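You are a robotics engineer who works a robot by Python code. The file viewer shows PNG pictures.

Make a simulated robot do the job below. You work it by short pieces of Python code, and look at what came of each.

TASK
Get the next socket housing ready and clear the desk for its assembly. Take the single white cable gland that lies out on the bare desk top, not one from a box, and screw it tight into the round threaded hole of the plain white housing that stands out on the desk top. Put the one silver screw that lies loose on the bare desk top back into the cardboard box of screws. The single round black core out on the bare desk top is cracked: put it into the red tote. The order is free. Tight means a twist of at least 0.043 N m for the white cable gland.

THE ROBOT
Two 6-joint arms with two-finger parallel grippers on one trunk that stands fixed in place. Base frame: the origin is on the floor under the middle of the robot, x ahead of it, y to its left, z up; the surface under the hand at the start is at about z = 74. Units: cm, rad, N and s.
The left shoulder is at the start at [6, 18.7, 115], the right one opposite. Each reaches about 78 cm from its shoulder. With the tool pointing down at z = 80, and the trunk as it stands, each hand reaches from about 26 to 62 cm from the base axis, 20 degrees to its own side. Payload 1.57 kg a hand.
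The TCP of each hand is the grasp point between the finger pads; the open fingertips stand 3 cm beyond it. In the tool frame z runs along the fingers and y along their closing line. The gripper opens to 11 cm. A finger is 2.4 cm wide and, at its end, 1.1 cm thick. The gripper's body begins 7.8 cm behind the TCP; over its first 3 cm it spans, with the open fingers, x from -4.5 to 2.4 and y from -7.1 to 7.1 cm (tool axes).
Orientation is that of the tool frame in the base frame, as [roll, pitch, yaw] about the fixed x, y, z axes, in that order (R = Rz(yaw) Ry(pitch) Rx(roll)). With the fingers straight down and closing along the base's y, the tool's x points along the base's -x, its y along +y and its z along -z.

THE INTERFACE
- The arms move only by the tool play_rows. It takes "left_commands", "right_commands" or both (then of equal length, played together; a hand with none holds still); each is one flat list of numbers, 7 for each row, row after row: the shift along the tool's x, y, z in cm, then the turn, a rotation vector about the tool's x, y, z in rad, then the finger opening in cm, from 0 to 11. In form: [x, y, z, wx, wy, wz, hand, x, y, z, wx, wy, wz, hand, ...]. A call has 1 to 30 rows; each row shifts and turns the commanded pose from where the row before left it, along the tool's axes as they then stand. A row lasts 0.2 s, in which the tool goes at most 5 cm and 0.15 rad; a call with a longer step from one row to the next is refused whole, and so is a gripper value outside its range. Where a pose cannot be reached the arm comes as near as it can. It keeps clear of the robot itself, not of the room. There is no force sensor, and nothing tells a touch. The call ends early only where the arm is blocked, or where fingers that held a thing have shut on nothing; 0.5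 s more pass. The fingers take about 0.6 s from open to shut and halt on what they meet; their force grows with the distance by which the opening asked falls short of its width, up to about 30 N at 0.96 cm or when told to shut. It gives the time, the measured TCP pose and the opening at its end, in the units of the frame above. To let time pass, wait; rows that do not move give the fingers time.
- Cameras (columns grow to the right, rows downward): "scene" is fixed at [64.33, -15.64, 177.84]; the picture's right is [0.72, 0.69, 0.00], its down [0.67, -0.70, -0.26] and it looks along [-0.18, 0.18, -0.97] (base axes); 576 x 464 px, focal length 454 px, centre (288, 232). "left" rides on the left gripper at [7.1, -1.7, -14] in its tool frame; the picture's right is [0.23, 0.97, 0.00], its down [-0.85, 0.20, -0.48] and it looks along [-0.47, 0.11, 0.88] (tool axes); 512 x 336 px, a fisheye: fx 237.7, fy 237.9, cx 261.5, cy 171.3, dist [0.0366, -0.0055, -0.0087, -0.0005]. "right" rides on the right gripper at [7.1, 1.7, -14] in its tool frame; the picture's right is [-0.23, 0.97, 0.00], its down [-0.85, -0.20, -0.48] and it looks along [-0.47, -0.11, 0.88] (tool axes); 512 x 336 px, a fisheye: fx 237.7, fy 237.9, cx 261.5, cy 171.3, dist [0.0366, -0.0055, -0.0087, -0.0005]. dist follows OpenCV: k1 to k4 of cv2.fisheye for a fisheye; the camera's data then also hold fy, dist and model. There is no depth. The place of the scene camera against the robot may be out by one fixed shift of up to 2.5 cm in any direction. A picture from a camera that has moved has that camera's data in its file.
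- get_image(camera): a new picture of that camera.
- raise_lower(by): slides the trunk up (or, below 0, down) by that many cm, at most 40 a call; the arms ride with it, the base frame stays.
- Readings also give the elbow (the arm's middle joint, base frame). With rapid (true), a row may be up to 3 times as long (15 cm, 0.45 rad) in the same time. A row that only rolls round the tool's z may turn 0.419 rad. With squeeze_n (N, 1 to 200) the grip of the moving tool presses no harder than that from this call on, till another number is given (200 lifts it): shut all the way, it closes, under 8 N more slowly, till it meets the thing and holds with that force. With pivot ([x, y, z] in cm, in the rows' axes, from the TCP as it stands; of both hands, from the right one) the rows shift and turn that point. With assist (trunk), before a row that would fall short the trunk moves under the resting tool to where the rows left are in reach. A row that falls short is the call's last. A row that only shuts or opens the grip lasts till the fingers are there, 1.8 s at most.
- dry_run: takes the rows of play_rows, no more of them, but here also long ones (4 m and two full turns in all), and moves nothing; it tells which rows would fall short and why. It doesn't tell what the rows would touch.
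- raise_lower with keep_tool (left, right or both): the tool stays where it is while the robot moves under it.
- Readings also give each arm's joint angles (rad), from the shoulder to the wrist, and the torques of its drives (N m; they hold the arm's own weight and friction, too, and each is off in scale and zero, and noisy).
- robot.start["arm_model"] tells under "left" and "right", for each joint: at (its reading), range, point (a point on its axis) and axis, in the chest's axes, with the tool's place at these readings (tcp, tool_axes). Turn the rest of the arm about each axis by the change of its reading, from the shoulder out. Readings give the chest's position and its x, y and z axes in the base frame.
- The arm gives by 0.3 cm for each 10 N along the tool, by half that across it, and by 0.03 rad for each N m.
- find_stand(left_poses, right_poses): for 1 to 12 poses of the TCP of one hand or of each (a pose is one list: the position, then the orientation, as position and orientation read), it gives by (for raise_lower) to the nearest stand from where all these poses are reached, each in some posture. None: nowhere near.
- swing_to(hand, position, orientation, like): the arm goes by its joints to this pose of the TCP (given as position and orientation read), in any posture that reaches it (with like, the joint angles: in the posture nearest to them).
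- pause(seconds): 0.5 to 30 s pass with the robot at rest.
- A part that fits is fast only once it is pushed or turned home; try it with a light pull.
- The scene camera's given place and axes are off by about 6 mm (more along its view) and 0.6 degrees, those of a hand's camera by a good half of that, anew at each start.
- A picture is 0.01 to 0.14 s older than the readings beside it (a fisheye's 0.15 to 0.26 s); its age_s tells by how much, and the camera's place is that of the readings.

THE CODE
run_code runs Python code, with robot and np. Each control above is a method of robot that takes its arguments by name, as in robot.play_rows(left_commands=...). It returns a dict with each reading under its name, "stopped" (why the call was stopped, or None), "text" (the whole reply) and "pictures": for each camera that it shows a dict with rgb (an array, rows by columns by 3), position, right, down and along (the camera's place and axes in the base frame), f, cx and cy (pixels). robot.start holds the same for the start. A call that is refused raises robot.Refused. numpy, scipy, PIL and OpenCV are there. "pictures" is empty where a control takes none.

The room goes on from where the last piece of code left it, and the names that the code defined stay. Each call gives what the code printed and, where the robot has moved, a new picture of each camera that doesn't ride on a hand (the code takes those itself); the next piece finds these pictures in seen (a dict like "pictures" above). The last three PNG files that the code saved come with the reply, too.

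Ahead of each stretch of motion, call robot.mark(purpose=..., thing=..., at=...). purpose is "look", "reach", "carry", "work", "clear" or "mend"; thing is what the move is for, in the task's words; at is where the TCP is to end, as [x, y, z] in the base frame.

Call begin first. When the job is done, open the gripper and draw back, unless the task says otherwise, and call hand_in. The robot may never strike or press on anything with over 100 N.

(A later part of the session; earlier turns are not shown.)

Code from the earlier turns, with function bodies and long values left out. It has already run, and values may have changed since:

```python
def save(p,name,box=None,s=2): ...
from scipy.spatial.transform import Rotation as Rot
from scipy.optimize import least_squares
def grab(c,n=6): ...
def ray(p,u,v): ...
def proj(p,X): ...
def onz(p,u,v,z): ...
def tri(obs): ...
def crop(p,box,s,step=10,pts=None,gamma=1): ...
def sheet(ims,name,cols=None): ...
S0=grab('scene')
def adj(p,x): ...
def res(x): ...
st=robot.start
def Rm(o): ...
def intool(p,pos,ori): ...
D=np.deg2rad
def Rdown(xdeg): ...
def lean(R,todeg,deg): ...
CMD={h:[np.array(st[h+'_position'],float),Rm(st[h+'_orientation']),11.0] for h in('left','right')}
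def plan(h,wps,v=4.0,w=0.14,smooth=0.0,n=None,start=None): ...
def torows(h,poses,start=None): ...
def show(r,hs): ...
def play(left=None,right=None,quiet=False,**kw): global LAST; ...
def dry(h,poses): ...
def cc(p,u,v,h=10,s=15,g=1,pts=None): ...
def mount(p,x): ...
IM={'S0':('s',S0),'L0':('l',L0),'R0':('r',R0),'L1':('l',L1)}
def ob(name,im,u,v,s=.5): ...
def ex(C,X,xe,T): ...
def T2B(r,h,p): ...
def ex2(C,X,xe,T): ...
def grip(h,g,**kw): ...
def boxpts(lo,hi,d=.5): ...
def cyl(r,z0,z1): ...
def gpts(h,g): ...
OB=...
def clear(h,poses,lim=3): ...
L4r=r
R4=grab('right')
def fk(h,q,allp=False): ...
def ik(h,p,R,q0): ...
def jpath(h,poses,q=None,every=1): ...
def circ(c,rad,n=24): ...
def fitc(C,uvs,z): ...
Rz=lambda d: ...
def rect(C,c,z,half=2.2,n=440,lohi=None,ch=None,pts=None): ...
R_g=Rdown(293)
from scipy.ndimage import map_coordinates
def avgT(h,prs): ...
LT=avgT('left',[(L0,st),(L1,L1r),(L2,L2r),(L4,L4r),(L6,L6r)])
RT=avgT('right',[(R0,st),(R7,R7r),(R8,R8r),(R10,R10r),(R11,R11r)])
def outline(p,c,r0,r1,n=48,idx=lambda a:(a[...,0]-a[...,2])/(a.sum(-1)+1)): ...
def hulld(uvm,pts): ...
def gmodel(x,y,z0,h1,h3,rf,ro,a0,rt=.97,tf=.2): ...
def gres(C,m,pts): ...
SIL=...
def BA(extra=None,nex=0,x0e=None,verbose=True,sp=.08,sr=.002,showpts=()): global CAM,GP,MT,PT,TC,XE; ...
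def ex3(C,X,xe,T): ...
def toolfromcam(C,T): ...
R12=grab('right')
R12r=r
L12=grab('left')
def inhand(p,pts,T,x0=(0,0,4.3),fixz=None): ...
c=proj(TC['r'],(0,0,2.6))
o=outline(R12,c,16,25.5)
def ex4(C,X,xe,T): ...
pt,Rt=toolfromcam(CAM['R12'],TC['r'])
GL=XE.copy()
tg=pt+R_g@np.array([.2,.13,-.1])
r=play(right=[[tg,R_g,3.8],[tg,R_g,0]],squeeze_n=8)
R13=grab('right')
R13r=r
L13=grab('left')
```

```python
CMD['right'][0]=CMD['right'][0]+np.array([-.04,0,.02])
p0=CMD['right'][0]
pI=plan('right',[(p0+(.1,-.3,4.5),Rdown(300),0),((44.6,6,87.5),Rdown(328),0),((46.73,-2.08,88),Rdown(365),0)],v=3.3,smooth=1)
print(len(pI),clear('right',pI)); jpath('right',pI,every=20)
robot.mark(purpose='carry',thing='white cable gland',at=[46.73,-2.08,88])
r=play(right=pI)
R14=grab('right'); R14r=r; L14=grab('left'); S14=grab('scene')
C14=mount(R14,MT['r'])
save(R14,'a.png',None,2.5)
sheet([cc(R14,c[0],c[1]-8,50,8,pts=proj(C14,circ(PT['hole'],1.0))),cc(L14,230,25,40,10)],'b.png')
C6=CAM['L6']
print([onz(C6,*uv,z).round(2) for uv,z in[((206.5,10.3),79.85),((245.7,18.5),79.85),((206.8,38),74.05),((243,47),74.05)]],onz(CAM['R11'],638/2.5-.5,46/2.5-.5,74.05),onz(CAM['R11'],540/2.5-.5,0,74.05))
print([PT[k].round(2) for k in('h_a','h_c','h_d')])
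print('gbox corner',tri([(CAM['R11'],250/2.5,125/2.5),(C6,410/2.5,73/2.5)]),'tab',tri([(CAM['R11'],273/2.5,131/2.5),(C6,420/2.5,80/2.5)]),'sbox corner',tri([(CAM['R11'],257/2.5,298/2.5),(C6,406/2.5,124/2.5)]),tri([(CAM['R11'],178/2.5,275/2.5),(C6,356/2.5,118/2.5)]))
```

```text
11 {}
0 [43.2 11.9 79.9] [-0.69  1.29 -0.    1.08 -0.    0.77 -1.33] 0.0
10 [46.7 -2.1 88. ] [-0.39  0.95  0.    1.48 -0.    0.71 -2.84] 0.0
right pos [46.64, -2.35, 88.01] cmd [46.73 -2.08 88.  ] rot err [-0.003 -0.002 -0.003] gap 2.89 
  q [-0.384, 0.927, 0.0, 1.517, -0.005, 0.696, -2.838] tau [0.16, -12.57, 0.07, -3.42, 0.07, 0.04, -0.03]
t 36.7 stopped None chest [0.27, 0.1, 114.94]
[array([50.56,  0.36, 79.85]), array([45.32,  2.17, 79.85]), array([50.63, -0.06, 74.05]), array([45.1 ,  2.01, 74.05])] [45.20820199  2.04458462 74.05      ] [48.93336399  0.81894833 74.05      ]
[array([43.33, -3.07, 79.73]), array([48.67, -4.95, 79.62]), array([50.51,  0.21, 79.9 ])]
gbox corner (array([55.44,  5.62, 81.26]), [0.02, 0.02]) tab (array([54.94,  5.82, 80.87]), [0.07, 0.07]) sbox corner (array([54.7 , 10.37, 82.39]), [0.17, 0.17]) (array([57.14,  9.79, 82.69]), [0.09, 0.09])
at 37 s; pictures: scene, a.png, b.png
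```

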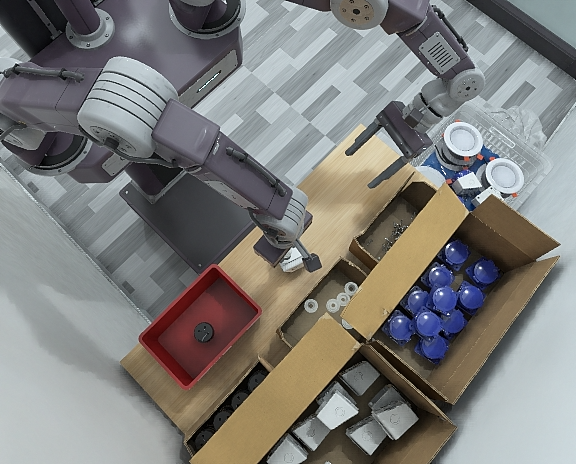

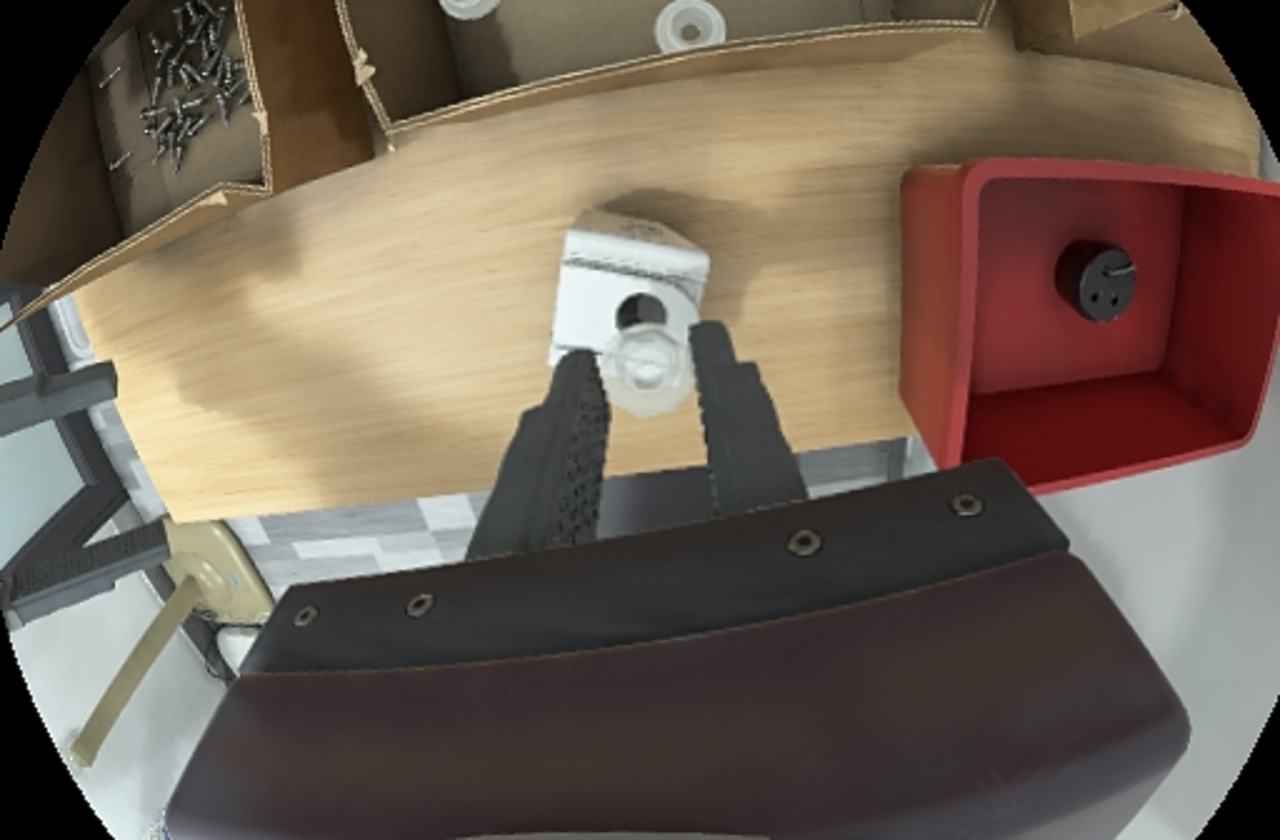

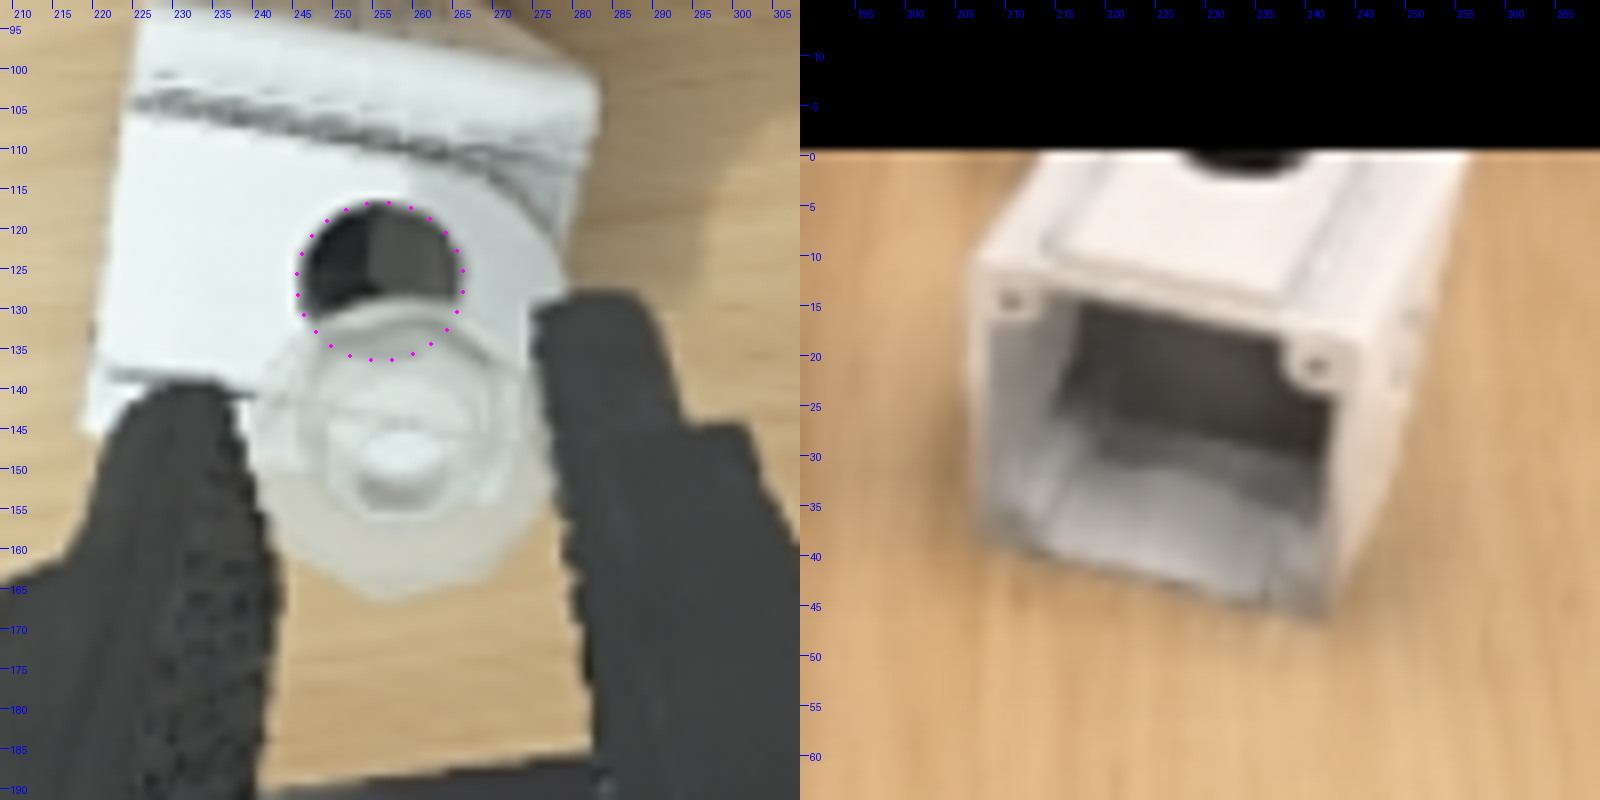

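```python
from scipy.spatial import cKDTree
OB['tab']=((54.7,5.4,80.4),(55.7,6.1,81.3)); OB['gbox']=((55.4,-15,74),(67,5.8,81.6)); OB['sboxR']=((54.6,9.6,74),(67,10.7,82.9))
right_sweep=cKDTree(np.vstack([gpts('right',4.2)@Rdown(a).T+(46.73,-2.08,z) for a in range(30,375,8) for z in(83.2,)]))
for dr,ln,back,z in [(71,55,1.6,78.2),(75,55,1.6,78.2),(76,55,1.6,78.2),(76,53,1.8,78.4),(75,52,2.0,78.5),(76,57,1.8,78.2),(77,56,1.8,78.2)]:
    Rh=lean(Rdown(dr+180),dr,ln); ctr=np.array([46.73,-2.08,0])+1.1*np.array([np.cos(D(70.8)),np.sin(D(70.8)),0])
    p=ctr+(back-1.1)*np.array([np.cos(D(dr)),np.sin(D(dr)),0])+(0,0,z)
    X=gpts('left',5.6)@Rh.T+p; d,_=right_sweep.query(X)
    q,e=ik('left',p,Rh,np.array([0.1,1.7,0,.6,.8,1.4,.8]))
    print(dr,ln,p.round(2),clear('left',[[p,Rh,7.8]]),'to right',d.min().round(2),X[d.argmin()].round(1),'zmin',X[:,2].min().round(1),q.round(2),round(e,2))
```

```text
71 55 [47.25 -0.57 78.2 ] {'sboxN': (0.82, 0), 'sboxR': (0.54, 0), 'gbox': (0.0, 0), 'tab': (0.0, 0)} to right 0.1 [44.8  0.8 80.1] zmin 75.5 [-0.01  1.72  0.    0.64  0.92  1.34  0.76] 0.0
75 55 [47.22 -0.56 78.2 ] {'sboxN': (0.51, 0), 'sboxR': (0.43, 0), 'gbox': (0.55, 0), 'tab': (0.0, 0)} to right 0.08 [44.6  0.6 80.1] zmin 75.5 [-0.    1.64  0.    0.83  0.99  1.25  0.69] 0.0
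76 55 [47.21 -0.56 78.2 ] {'sboxN': (0.48, 0), 'sboxR': (0.42, 0), 'gbox': (0.71, 0), 'tab': (0.0, 0)} to right 0.08 [44.6  0.6 80.1] zmin 75.5 [0.   1.62 0.   0.87 1.01 1.23 0.67] 0.0
76 53 [47.26 -0.36 78.4 ] {'sboxN': (0.78, 0), 'sboxR': (0.8, 0), 'gbox': (0.74, 0), 'tab': (0.04, 0)} to right 0.16 [44.6  0.7 80.3] zmin 75.6 [-0.01  1.59 -0.    0.92  0.99  1.19  0.67] 0.0
75 52 [47.32 -0.17 78.5 ] {'sboxN': (1.01, 0), 'sboxR': (1.03, 0), 'gbox': (0.58, 0), 'tab': (0.03, 0)} to right 0.08 [44.6  0.5 80.1] zmin 75.7 [-0.01  1.58 -0.    0.91  0.96  1.19  0.68] 0.0
76 57 [47.26 -0.36 78.2 ] {'sboxN': (0.12, 0), 'sboxR': (0.01, 0), 'gbox': (0.71, 0), 'tab': (0.0, 0)} to right 0.19 [44.7  0.8 80.1] zmin 75.6 [0.02 1.66 0.   0.81 1.01 1.27 0.68] 0.0
77 56 [47.25 -0.36 78.2 ] {'sboxN': (0.07, 0), 'sboxR': (0.09, 0), 'gbox': (0.86, 0), 'tab': (0.12, 0)} to right 0.16 [44.6  0.8 80.1] zmin 75.5 [0.01 1.63 0.   0.88 1.02 1.23 0.66] 0.0
at 37 s; pictures: none, as the robot has not moved
```

```python
# radial profile of the turning right hand
Pr=gpts('right',3.9); rr=np.hypot(Pr[:,0],Pr[:,1]); zz=83.2-Pr[:,2]
prof=cKDTree(np.vstack([np.c_[rr*k,zz] for k in(1,.8,.6,.3)]))
GL_=gpts('left',5.6)
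def ev(dr,ln,back,z):
    Rh=lean(Rdown(dr+180),dr,ln); ctr=np.array([46.73,-2.08,0])+1.5*np.array([np.cos(D(70.8)),np.sin(D(70.8)),0])
    p=ctr+(back-1.5)*np.array([np.cos(D(dr)),np.sin(D(dr)),0])+(0,0,z)
    X=GL_@Rh.T+p; d,_=prof.query(np.c_[np.hypot(X[:,0]-46.73,X[:,1]+2.08),X[:,2]])
    db=min(np.linalg.norm(np.maximum(0,np.maximum(np.array(OB[k][0])-X,X-np.array(OB[k][1]))),axis=1).min() for k in('tab','gbox','sboxR','sboxN'))
    return p,Rh,round(db,2),round(d[X[:,2]<86].min(),2),round(d[X[:,2]>=86].min(),2),round(X[:,2].min()-74.05,2)
for dr in(71,74,77,80,83,86):
    best=[]
    for ln in(42,45,48,51,55,60,65,70):
        for back in(1.8,2.4,3.0):
            for z in(77.2,77.7,78.2,78.7,79.2):
                e=ev(dr,ln,back,z); best.append((min(e[2],e[3]+.3,e[4],e[5]+.4),ln,back,z,e[2:]))
    best.sort(key=lambda t:-t[0]); print(dr,[(b[1:4],[float(x) for x in b[4]]) for b in best[:3]])
```

```text
71 [((55, 3.0, 79.2), [0.38, 0.32, 0.68, 2.45]), ((55, 3.0, 78.7), [0.2, 0.62, 1.06, 1.95]), ((51, 3.0, 78.7), [0.32, 0.62, 0.14, 1.83])]
74 [((55, 3.0, 79.2), [0.44, 0.29, 0.7, 2.45]), ((55, 2.4, 79.2), [0.33, 0.07, 0.4, 2.45]), ((51, 3.0, 78.2), [0.29, 0.82, 0.58, 1.33])]
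77 [((48, 3.0, 77.7), [0.39, 1.04, 0.36, 0.75]), ((55, 2.4, 79.2), [0.56, 0.04, 0.4, 2.45]), ((55, 3.0, 79.2), [0.27, 0.22, 0.7, 2.45])]
80 [((51, 1.8, 77.7), [0.41, 0.39, 0.52, 0.83]), ((55, 1.8, 78.7), [0.36, 0.1, 0.56, 1.95]), ((51, 2.4, 78.2), [0.49, 0.41, 0.33, 1.33])]
83 [((51, 1.8, 77.7), [0.49, 0.34, 0.53, 0.83]), ((55, 3.0, 79.2), [0.37, 0.09, 0.71, 2.45]), ((48, 3.0, 77.7), [0.41, 0.94, 0.36, 0.75])]
86 [((51, 3.0, 77.7), [0.88, 0.97, 1.06, 0.83]), ((55, 2.4, 77.7), [0.87, 0.72, 1.7, 0.95]), ((55, 3.0, 77.7), [0.87, 1.04, 1.99, 0.95])]
at 37 s; pictures: none, as the robot has not moved
```

```python
def camcube(h,d=.5):
    T=LT if h=='left' else RT; B=np.stack([T['right'],T['down'],T['along']],1)
    return np.array([7.1,-1.7 if h=='left' else 1.7,-14])+boxpts((-1.25,-1.25,-2.6),(1.25,1.25,0),d)@B.T
def gpts(h,g,d=.4):
    f=np.vstack([boxpts((-1.2,g/2,-1),(1.2,g/2+1.1,3),d),boxpts((-1.3,g/2,-9),(1.3,g/2+1.6,-1),d)])
    return np.vstack([f,f*(1,-1,1),boxpts((-2.4,-5.6,-12),(2.4,5.6,-7.8),d),boxpts((-4.5,-1.6,-12.5),(-2.4,1.6,-8),d),cyl(3.8,-20,-12.5),cyl(5,-29,-20),camcube(h,d)])
def wire(h): return np.vstack([boxpts((-2.4,-5.6,-12),(2.4,5.6,-7.8),50),boxpts((-4.5,-1.6,-12.5),(-2.4,1.6,-8),50),camcube(h,50)])
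S1=CAM['S0']
def W(r,h): return wire(h)@Rm(r[h+'_orientation']).T+r[h+'_position']
sheet([crop(S0,(270,15,390,135),6,pts=proj(S1,W(st,'left'))),crop(R4,(412,60,512,160),7.2,pts=proj(CAM['R0'],W(L4r,'left')))],'a.png')
def hold(dr,ln,back,z):
    Rh=lean(Rdown(dr+180),dr,ln); ctr=np.array([46.73,-2.08,0])+1.5*np.array([np.cos(D(70.8)),np.sin(D(70.8)),0])
    return ctr+(back-1.5)*np.array([np.cos(D(dr)),np.sin(D(dr)),0])+(0,0,z),Rh
Pr=gpts('right',3.9)
for par in [(72,46,3,78.5),(72,47,3.3,78.6),(72,48,3.5,78.7),(73,45,3.5,78.6),(73,50,3.5,78.8)]:
    p,Rh=hold(*par); X=gpts('left',5.6)@Rh.T+p; tl=cKDTree(X[X[:,2]<86]); th=cKDTree(X[X[:,2]>=86])
    print(par,p.round(2),clear('left',[[p,Rh,7.6]]),'fingers',min(tl.query(Pr@Rdown(a).T+(46.73,-2.08,83.2))[0].min() for a in range(30,370,10)).round(2))
    print('   upper',{a:float(th.query(Pr@Rdown(a).T+(46.73,-2.08,83.2))[0].min().round(1)) for a in range(30,370,15)})
```

```text
(72, 46, 3, 78.5) [47.69  0.76 78.5 ] {'sboxN': (1.8, 0), 'sboxR': (1.76, 0), 'gbox': (0.63, 0), 'tab': (0.89, 0)} fingers 0.67
   upper {30: 3.1, 45: 1.4, 60: 0.6, 75: 0.5, 90: 0.6, 105: 2.1, 120: 1.2, 135: 0.8, 150: 1.2, 165: 1.1, 180: 0.7, 195: 1.9, 210: 2.5, 225: 2.0, 240: 2.3, 255: 2.2, 270: 2.1, 285: 2.1, 300: 1.2, 315: 0.8, 330: 1.2, 345: 1.1, 360: 0.7}
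(72, 47, 3.3, 78.6) [47.78  1.05 78.6 ] {'sboxN': (1.48, 0), 'sboxR': (1.45, 0), 'gbox': (0.75, 0), 'tab': (0.89, 0)} fingers 0.8
   upper {30: 3.6, 45: 1.8, 60: 0.6, 75: 0.3, 90: 0.5, 105: 2.6, 120: 1.7, 135: 1.3, 150: 1.7, 165: 1.7, 180: 1.3, 195: 2.2, 210: 3.1, 225: 2.6, 240: 2.8, 255: 2.8, 270: 2.6, 285: 2.7, 300: 1.7, 315: 1.3, 330: 1.7, 345: 1.7, 360: 1.3}
(72, 48, 3.5, 78.7) [47.84  1.24 78.7 ] {'sboxN': (1.23, 0), 'sboxR': (1.2, 0), 'gbox': (0.78, 0), 'tab': (0.85, 0)} fingers 0.85
   upper {30: 3.9, 45: 2.2, 60: 0.9, 75: 0.4, 90: 0.6, 105: 2.7, 120: 2.2, 135: 1.8, 150: 2.2, 165: 2.2, 180: 1.7, 195: 2.5, 210: 3.5, 225: 3.1, 240: 3.3, 255: 3.3, 270: 3.1, 285: 3.1, 300: 2.2, 315: 1.8, 330: 2.2, 345: 2.2, 360: 1.7}
(73, 45, 3.5, 78.6) [47.81  1.25 78.6 ] {'sboxN': (1.67, 0), 'sboxR': (1.63, 0), 'gbox': (0.98, 0), 'tab': (1.02, 0)} fingers 0.88
   upper {30: 3.3, 45: 1.6, 60: 0.4, 75: 0.3, 90: 0.4, 105: 2.4, 120: 1.5, 135: 1.0, 150: 1.4, 165: 1.4, 180: 1.0, 195: 2.0, 210: 2.8, 225: 2.3, 240: 2.5, 255: 2.5, 270: 2.3, 285: 2.4, 300: 1.5, 315: 1.0, 330: 1.4, 345: 1.4, 360: 1.0}
(73, 50, 3.5, 78.8) [47.81  1.25 78.8 ] {'sboxN': (0.89, 0), 'sboxR': (0.88, 0), 'gbox': (0.82, 0), 'tab': (0.63, 0)} fingers 0.78
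   upper {30: 4.2, 45: 2.9, 60: 1.5, 75: 1.0, 90: 1.0, 105: 2.7, 120: 2.8, 135: 2.3, 150: 2.7, 165: 2.7, 180: 2.3, 195: 2.9, 210: 4.1, 225: 3.6, 240: 3.8, 255: 3.8, 270: 3.6, 285: 3.7, 300: 2.8, 315: 2.3, 330: 2.7, 345: 2.7, 360: 2.3}
at 37 s; pictures: a.png
```

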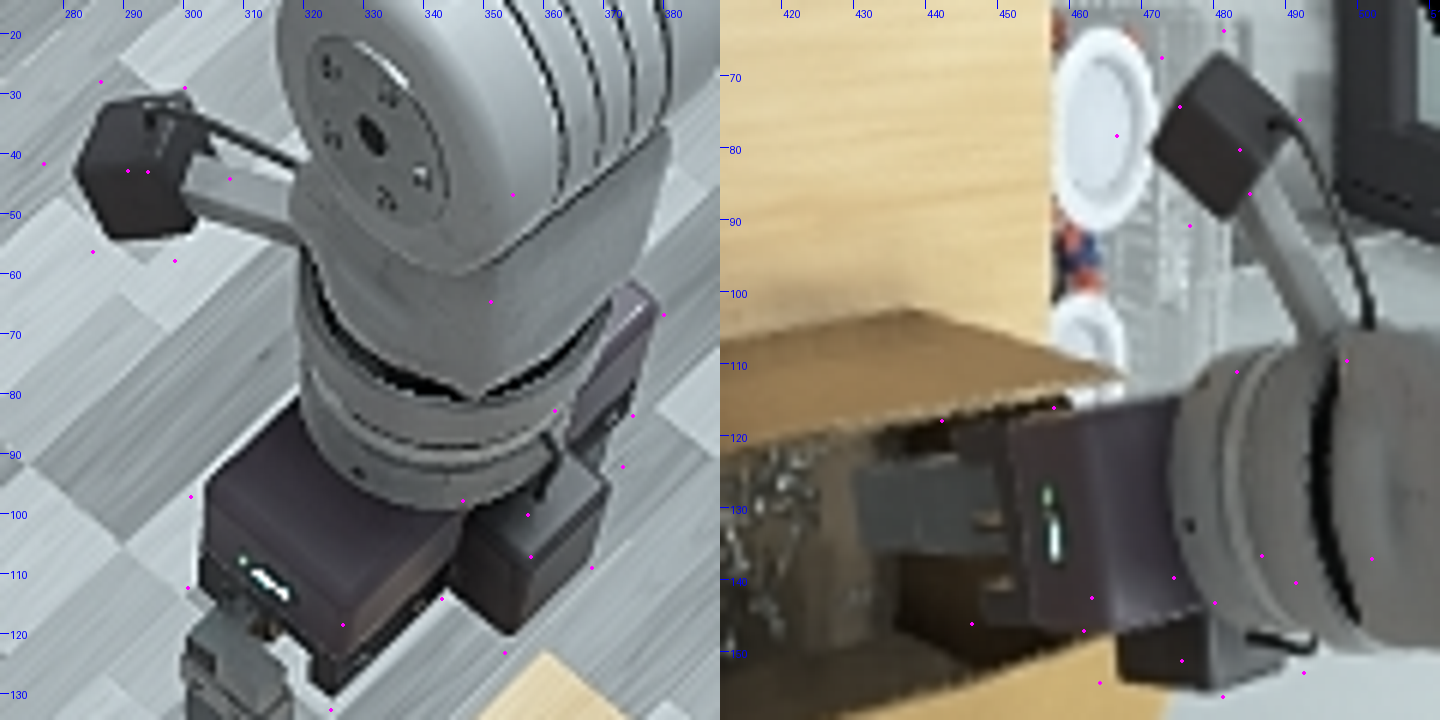

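```python
pH_,R_hold=hold(73,47,3.5,78.6)
pH=plan('left',[(pH_-8*R_hold[:,2],R_hold,7.4),(pH_,R_hold,7.4)],v=3,smooth=1.2)
print(len(pH),clear('left',pH))
print(robot.dry_run(left_commands=torows('left',pH))['text'])
tr=cKDTree(gpts('right',2.9)@CMD['right'][1].T+CMD['right'][0]); print(min(tr.query(gpts('left',g)@R.T+p)[0].min() for p,R,g in pH))
robot.mark(purpose='reach',thing='plain white housing',at=pH_.round(1).tolist())
r=play(left=pH)
L15=grab('left'); L15r=r; R15=grab('right')
save(L15,'a.png',None,2.5); save(R15,'b.png',None,2.5)
```

```text
10 {'sboxN': (1.23, 5), 'sboxR': (1.22, 5), 'gbox': (0.98, 9), 'tab': (0.81, 9)}
every row is in reach
2.1350401246077575
left pos [47.89, 1.17, 78.64] cmd [47.81  1.25 78.6 ] rot err [0.001 0.004 0.001] gap 7.55 
  q [-0.014, 1.524, 0.0, 0.949, 0.876, 1.148, 0.712] tau [0.16, -12.95, -0.33, -2.84, 0.56, 0.81, -0.06]
t 39.0 stopped None chest [0.15, 0.01, 115.08]
at 39 s; pictures: scene, a.png, b.png
```

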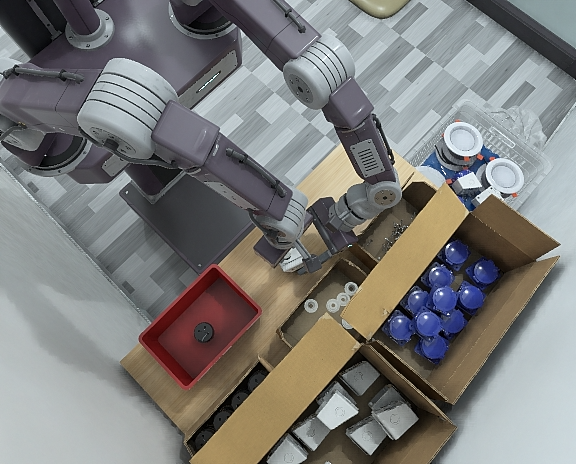

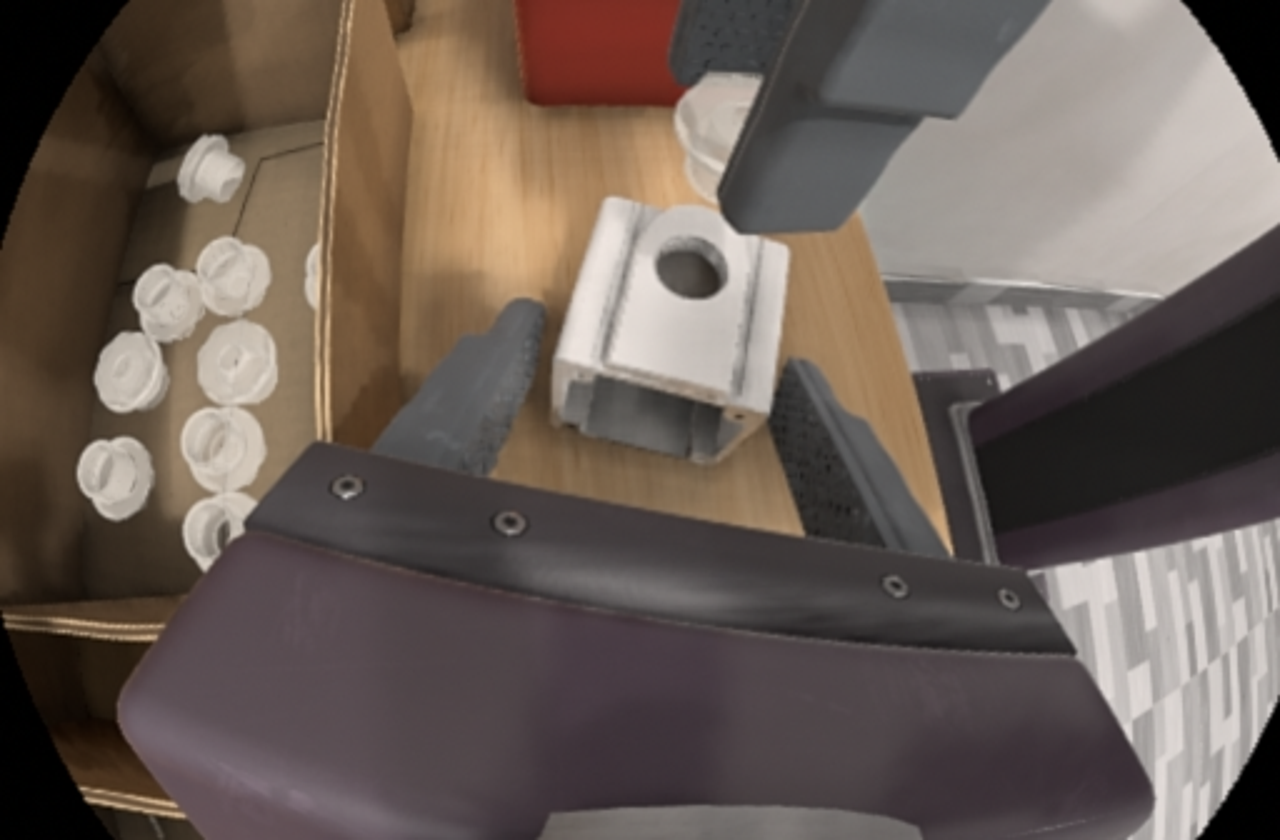

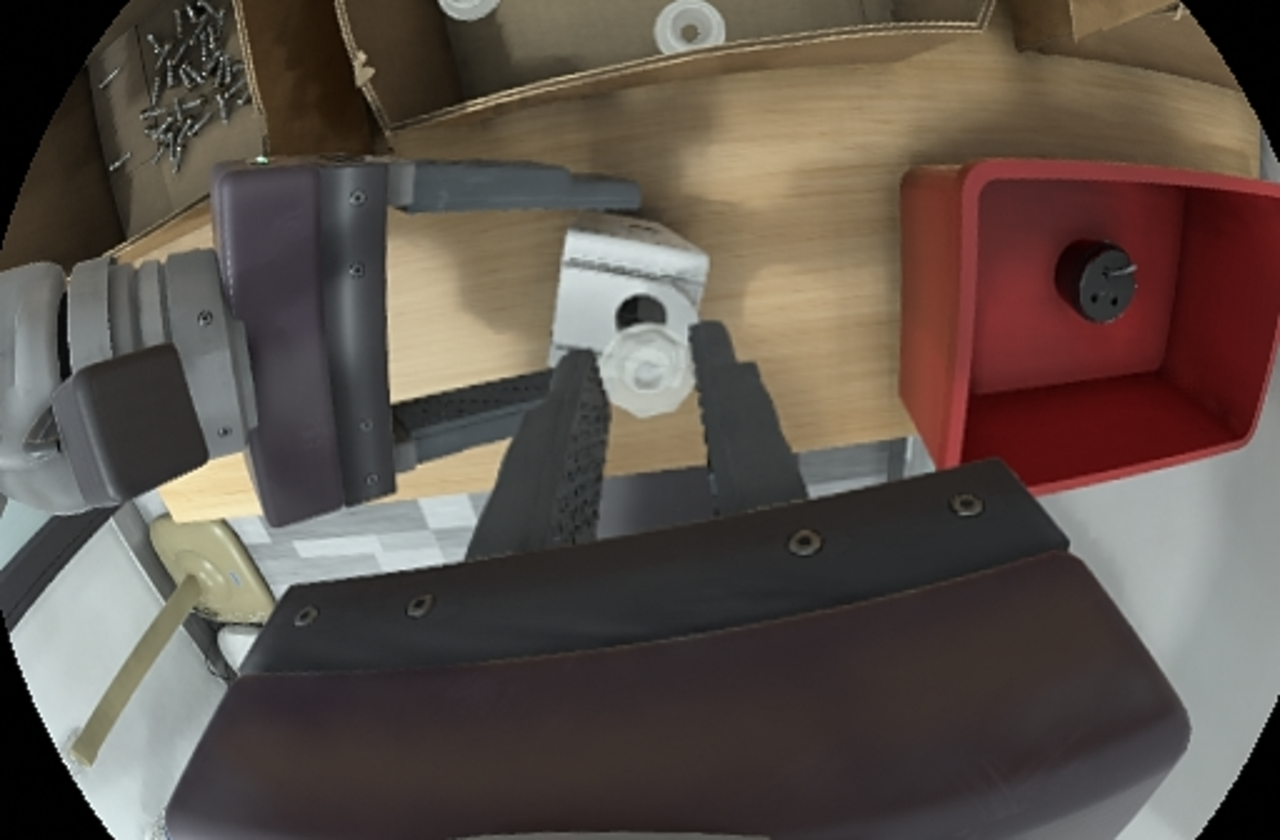

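```python
C15=mount(L15,MT['l']); pl,Rl=toolfromcam(C15,TC['l'])
print([(Rl.T@(onz(C15,u/2.5-.5,v/2.5-.5,z)-pl)).round(2) for u,v,z in[(554,358,79.8),(770,415,79.8),(606,198,79.8),(789,247,79.8),(692,267,80.25)]])
robot.mark(purpose='work',thing='plain white housing (hold it steady)',at=pH_.round(1).tolist())
r=grip('left',0,squeeze_n=15); show(r,['right'])
L16=grab('left'); L16r=r; R16=grab('right')
sheet([crop(L15,(205,15,355,190),5),crop(L16,(205,15,355,190),5)],'a.png'); sheet([crop(R15,(205,65,305,175),7),crop(R16,(205,65,305,175),7)],'b.png')
sheet([cc(R16,u/2.5,v/2.5,8,20,.7) for u,v in[(358,198),(357,270),(366,426),(374,480)]]+[cc(L16,84,67,16,10,1.3),cc(L16,46,191,16,10,1.3),cc(L16,52,149,16,10,1.3),cc(L16,276,106,16,10)],'c.png',4)
```

```text
[array([ 1.01, -2.98, -0.63]), array([ 0.79,  2.65, -0.82]), array([ 4.59, -2.68,  3.2 ]), array([4.47, 2.84, 3.12]), array([3.52, 0.01, 1.43])]
left pos [47.94, 1.21, 78.66] cmd [47.81  1.25 78.6 ] rot err [0.001 0.006 0.002] gap 5.79 
  q [-0.012, 1.525, 0.0, 0.946, 0.876, 1.154, 0.714] tau [0.0, -12.82, -0.32, -2.82, 0.55, 0.87, -0.04]
t 40.3 stopped None chest [0.15, 0.02, 115.08]
right pos [46.68, -2.4, 87.97] cmd [46.73 -2.08 88.  ] rot err [-0.002 -0.    -0.003] gap 2.89 
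  q [-0.384, 0.927, 0.0, 1.515, -0.005, 0.696, -2.836] tau [-0.39, -12.91, 0.05, -3.47, -0.01, -0.02, 0.0]
t 40.3 stopped None chest [0.15, 0.02, 115.08]
at 40 s; pictures: scene, a.png, b.png, c.png
```

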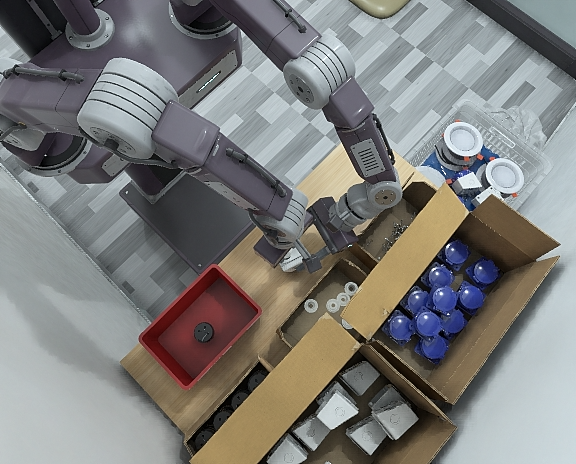

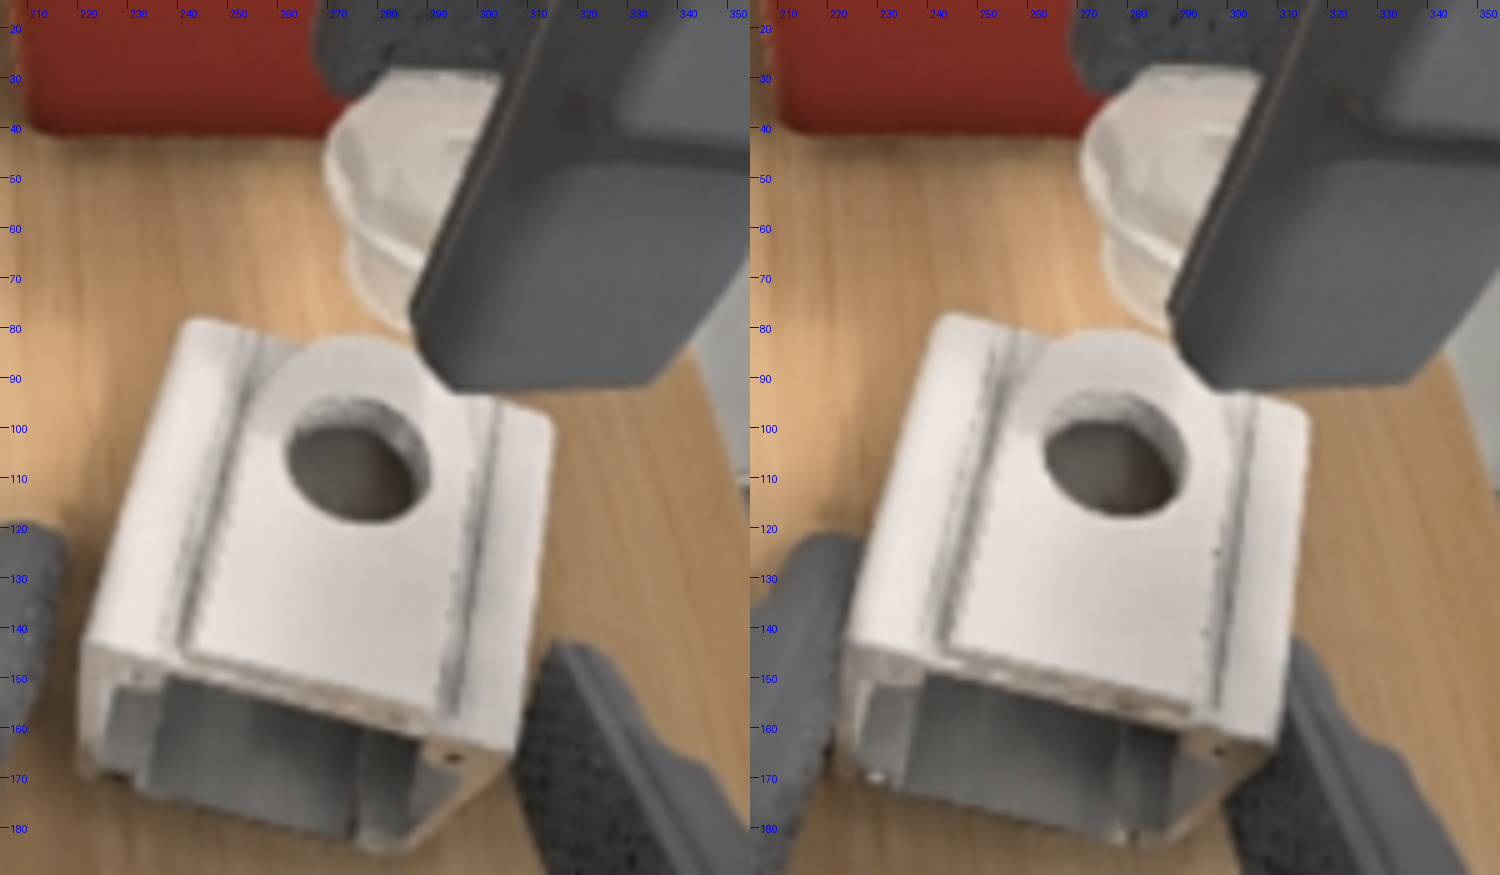

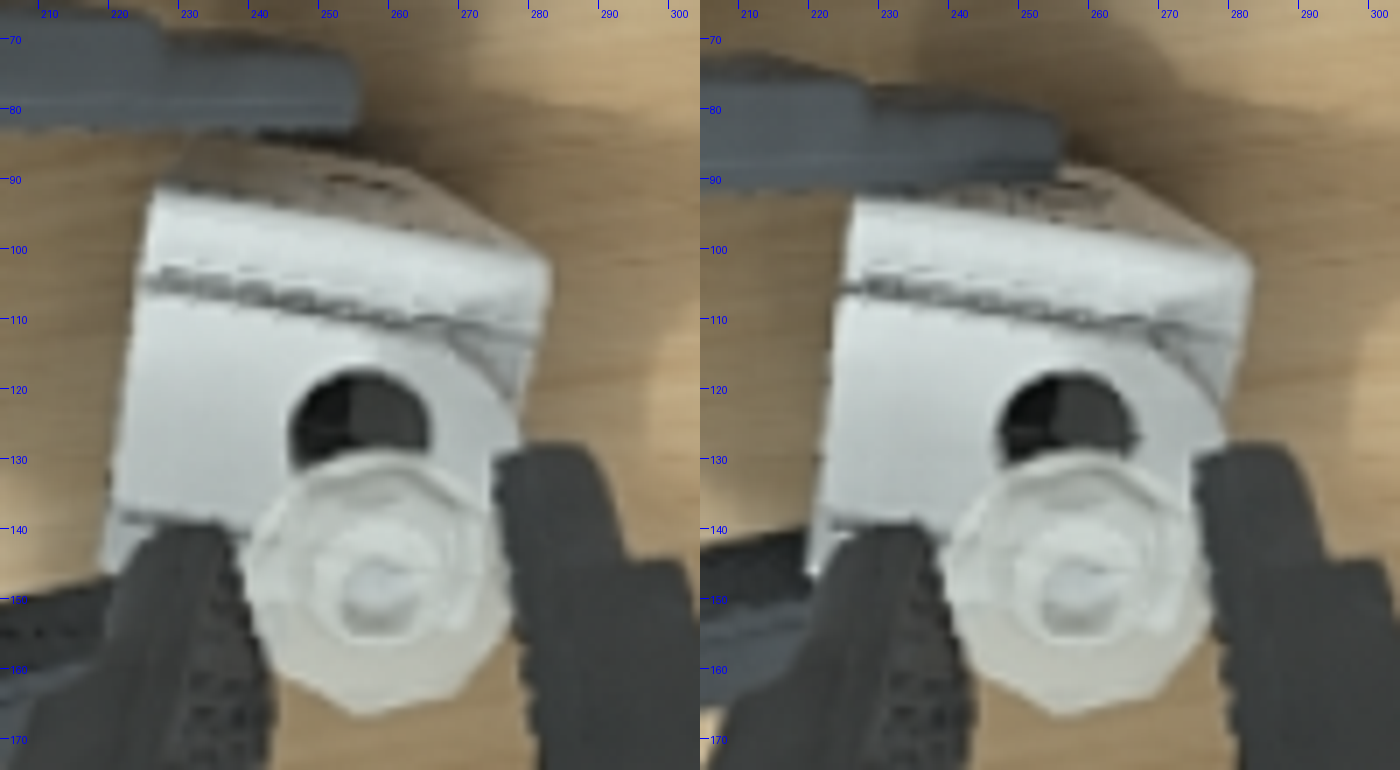

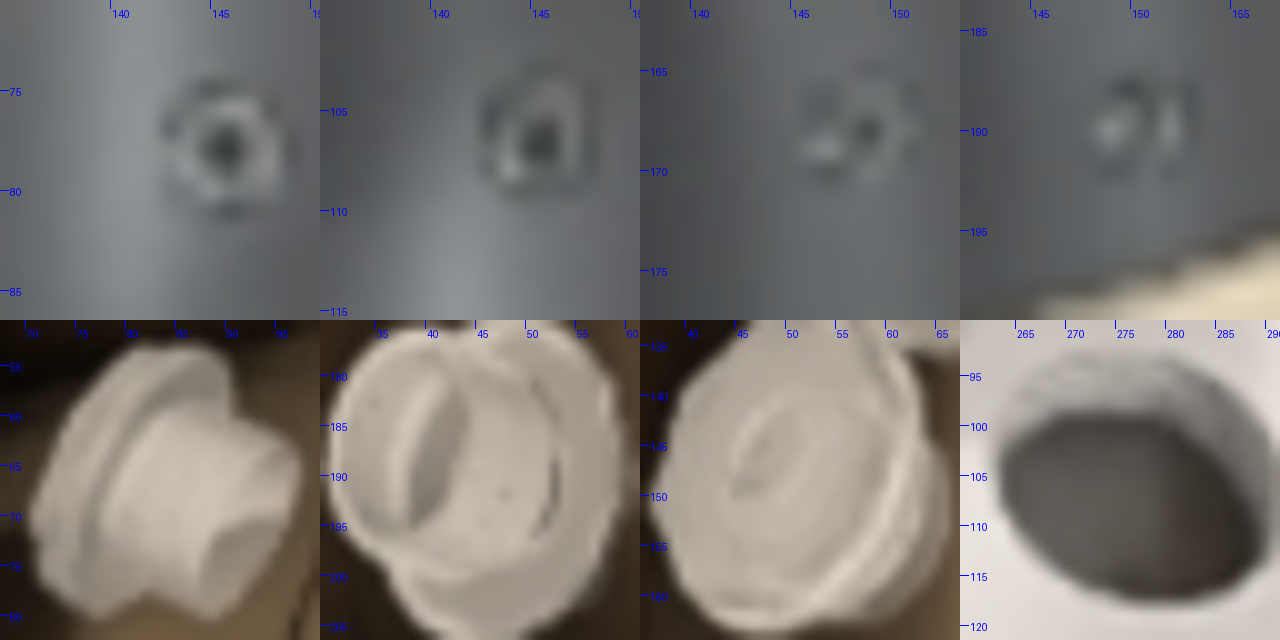

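```python
def edge(p,c,r0,r1,angs,idx):
    I=idx(p['rgb'].astype(float)); out=[]
    for a in np.deg2rad(angs):
        rr=np.arange(r0,r1,.1); u=c[0]+rr*np.cos(a); v=c[1]+rr*np.sin(a)
        s=map_coordinates(I,[v,u],order=3); g=np.convolve(np.gradient(s),np.ones(11)/11,'same'); k=np.argmax(g); out.append((u[k],v[k]))
    return np.array(out)
br=lambda a:a.mean(-1); nb=lambda a:-a[...,2]
hL=np.vstack([edge(L16,(277.8,105.3),11,17,np.arange(-50,200,12),br),edge(L16,(277.8,105.3),10.5,15,np.arange(220,300,15),br)])
hR=edge(R16,(256.7,127),7,12,np.arange(175,356,12),br)
gL=np.vstack([edge(L16,(290,48),15,24,np.arange(150,235,10),nb),edge(L16,(290,64),12,20,np.arange(108,185,12),nb)])
gR=np.vstack([edge(R13,(258.5,147.7),16,22,np.arange(25,135,10),nb),edge(R13,(258.5,147.7),16,22,np.arange(190,320,10),nb)])
IM['L16']=('l',L16); IM['R16']=('r',R16); IM['R13']=('r',R13)
def held(xe):
    m=gmodel(0,0,0,*xe[3:7],np.pi/8,rt=xe[16]); return [a*(1,-1,-1)+xe[13:16] for a in m]
def ex5(C,X,xe,T):
    r=ex4(C,X,xe,T); H=circ(xe[9:12],xe[12],48)
    r.append(hulld(proj(C['L16'],H),hL)/.5); r.append(hulld(proj(C['R16'],H),hR)/.5)
    pl,Rl=toolfromcam(C['L16'],T['l']); pr,Rr=toolfromcam(C['R16'],T['r']); p3,R3=toolfromcam(C['R13'],T['r'])
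    for y,uv in zip((-GP[1],-GP[2],GP[2],GP[1]),[(145.7,77.9),(145.5,106.6),(148.8,168),(150.7,189.9)]): r.append((proj(C['R16'],pl+Rl@(GP[0],y,GP[3]))-uv)/.7)
    m=held(xe)
    r.append((gres(T['r'],m,gR)-xe[8])/.6); r.append((gres(C['L16'],[a@Rr.T+pr for a in m],gL)-xe[8])/.6)
    r.append((p3+R3@xe[13:16]-(xe[1],xe[2],xe[0]))/.04); r.append((p3-R13r['right_position'])/.1); r.append((pr-L16r['right_position'])/.1); r.append((pl-L16r['left_position'])/.1)
    r.append([xe[14]/.03,(xe[16]-.97)/.05])
    return r
BA(ex5,17,[*GL,46.7,-2.1,80.25,1,0,0,4.28,.97])
pr,Rr=toolfromcam(CAM['R16'],TC['r']); print('tcp',pr,Rot.from_matrix(Rr@CMD['right'][1].T).as_rotvec(),'gland foot',pr+Rr@XE[13:16],'hole',XE[9:12])
H=circ(XE[9:12],XE[12]); m=[a@Rr.T+pr for a in held(XE)]; mp=np.vstack([H,m[0][:8],m[0][8:56:2],m[1][:36:2]])
sheet([crop(L16,(250,20,350,120),7,pts=np.vstack([hL,gL])),crop(L16,(250,20,350,120),7,pts=proj(CAM['L16'],mp)),crop(R16,(230,110,290,170),11.6,pts=np.vstack([hR,gR])),crop(R16,(230,110,290,170),11.6,pts=proj(CAM['R16'],mp))],'a.png',2)
```

```text
rms 0.6453611321434216 max 7.314476867492999
s [-1.906 -1.275  1.7   -0.001 -0.009  0.003]
l [-0.255  0.243  0.118 -0.004  0.002  0.003]
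r [ 0.113  0.059  0.042 -0.004  0.005  0.001]
grip [ 2.39  4.53  2.48 -8.79  1.2   2.77]
extra [74.081 43.164 12.056  1.346  2.191  1.516  1.339  0.057 -0.152 46.702 -2.213 80.205  1.004  0.026 -0.007  4.354  0.994] 
 sd [0.068 0.04  0.04  0.045 0.111 0.012 0.051 0.039 0.112 0.068 0.058 0.097 0.012 0.044 0.022 0.08  0.025]
tcp [46.63113555 -2.39671057 88.01057025] [-0.00166823 -0.00156919 -0.00531497] gland foot [46.66299682 -2.39474571 83.65647611] hole [46.7019742  -2.21324531 80.20545526]
at 40 s; pictures: a.png
```

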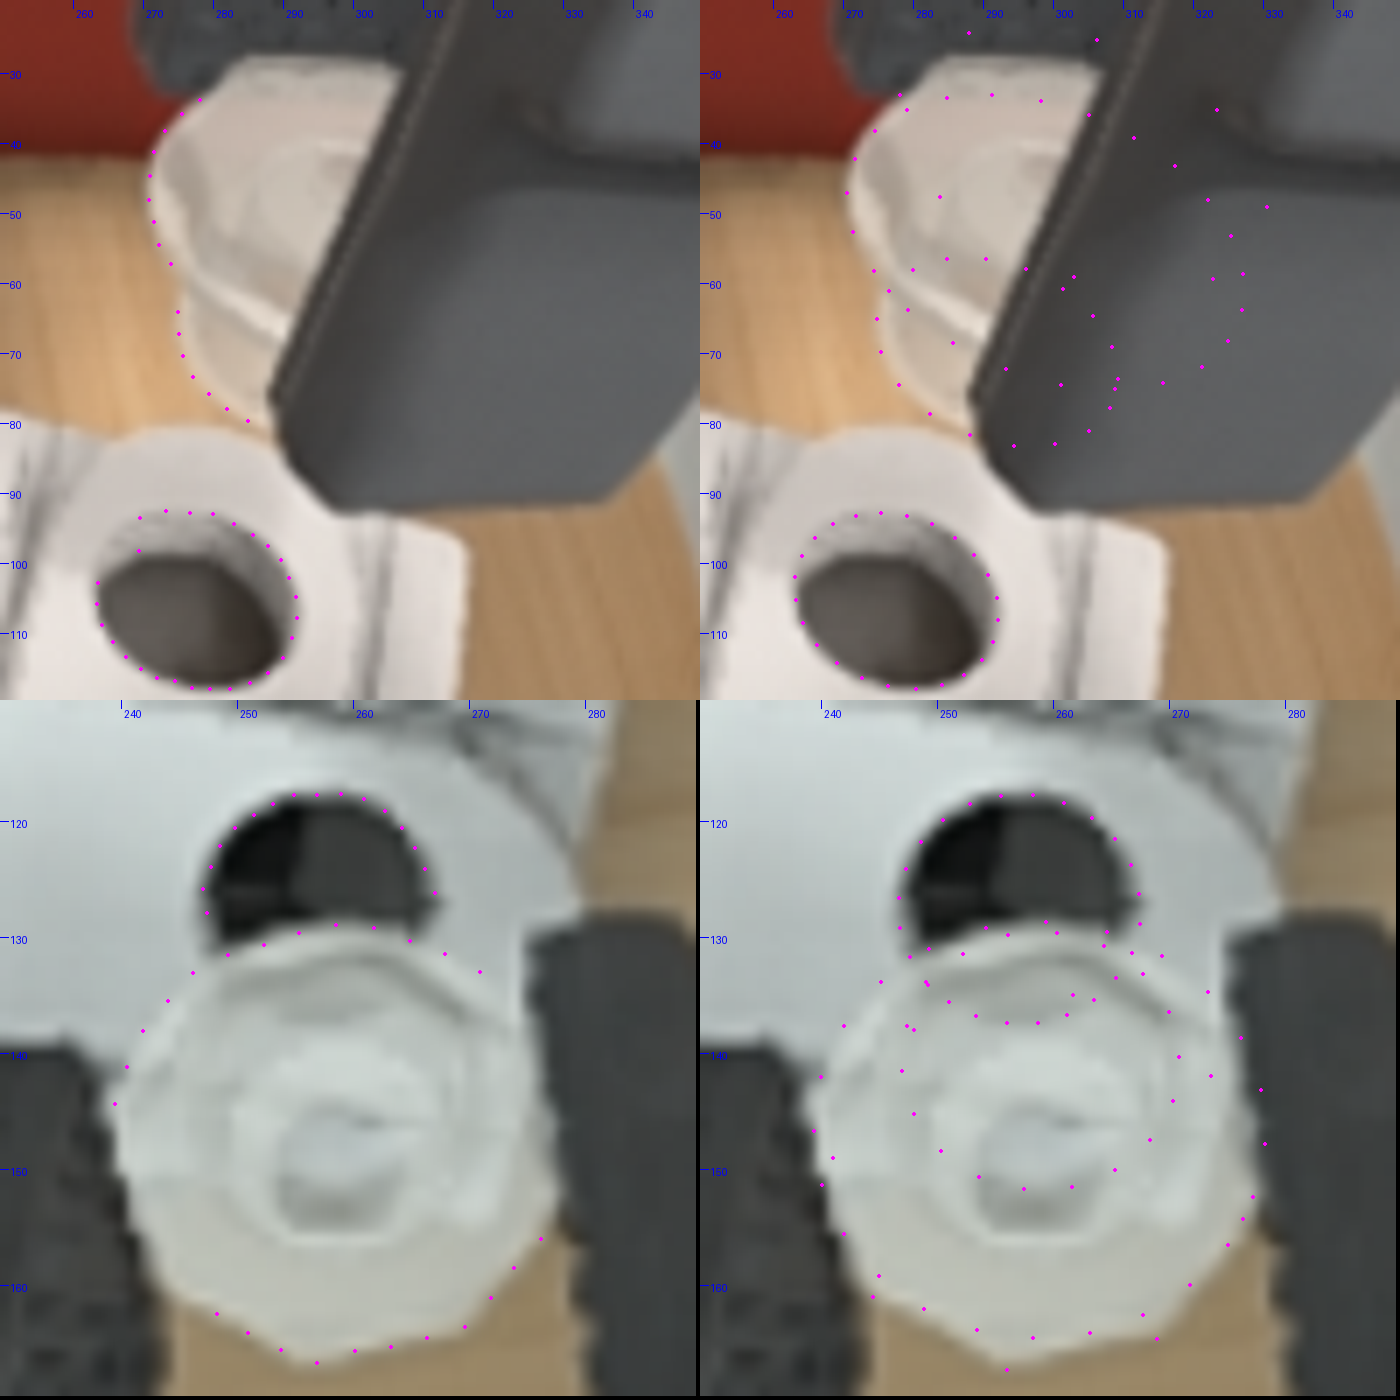

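```python
XH=XE.copy(); HOLE=XH[9:12].copy(); CL=CAM['L16']
CMD['right'][0]=pr.copy()
R365=CMD['right'][1]
robot.mark(purpose='carry',thing='white cable gland',at=[46.67,-2.21,84.4])
r=play(right=plan('right',[(pr+(0.04,0.18,-3.15),R365,0)],v=1.6),squeeze_n=8)
L17=grab('left'); R17=grab('right'); R17r=r
pe=CMD['right'][0]; m=[a@Rr.T+pe for a in held(XH)]; mp=np.vstack([H,m[0][8:56:2],m[1][:36:2]])
sheet([crop(L17,(245,65,315,135),10),crop(L17,(245,65,315,135),10,pts=proj(CL,mp))],'a.png')
crop(R17,(195,85,315,185),9).save('b.png')
```

```text
right pos [46.72, -2.3, 84.77] cmd [46.67 -2.22 84.86] rot err [-0.004  0.002 -0.003] gap 2.89 
  q [-0.386, 1.012, 0.0, 1.489, -0.005, 0.641, -2.834] tau [-0.19, -13.66, 0.12, -3.02, 0.0, -0.08, 0.0]
t 41.3 stopped None chest [0.16, 0.02, 115.08]
at 41 s; pictures: scene, a.png, b.png
```

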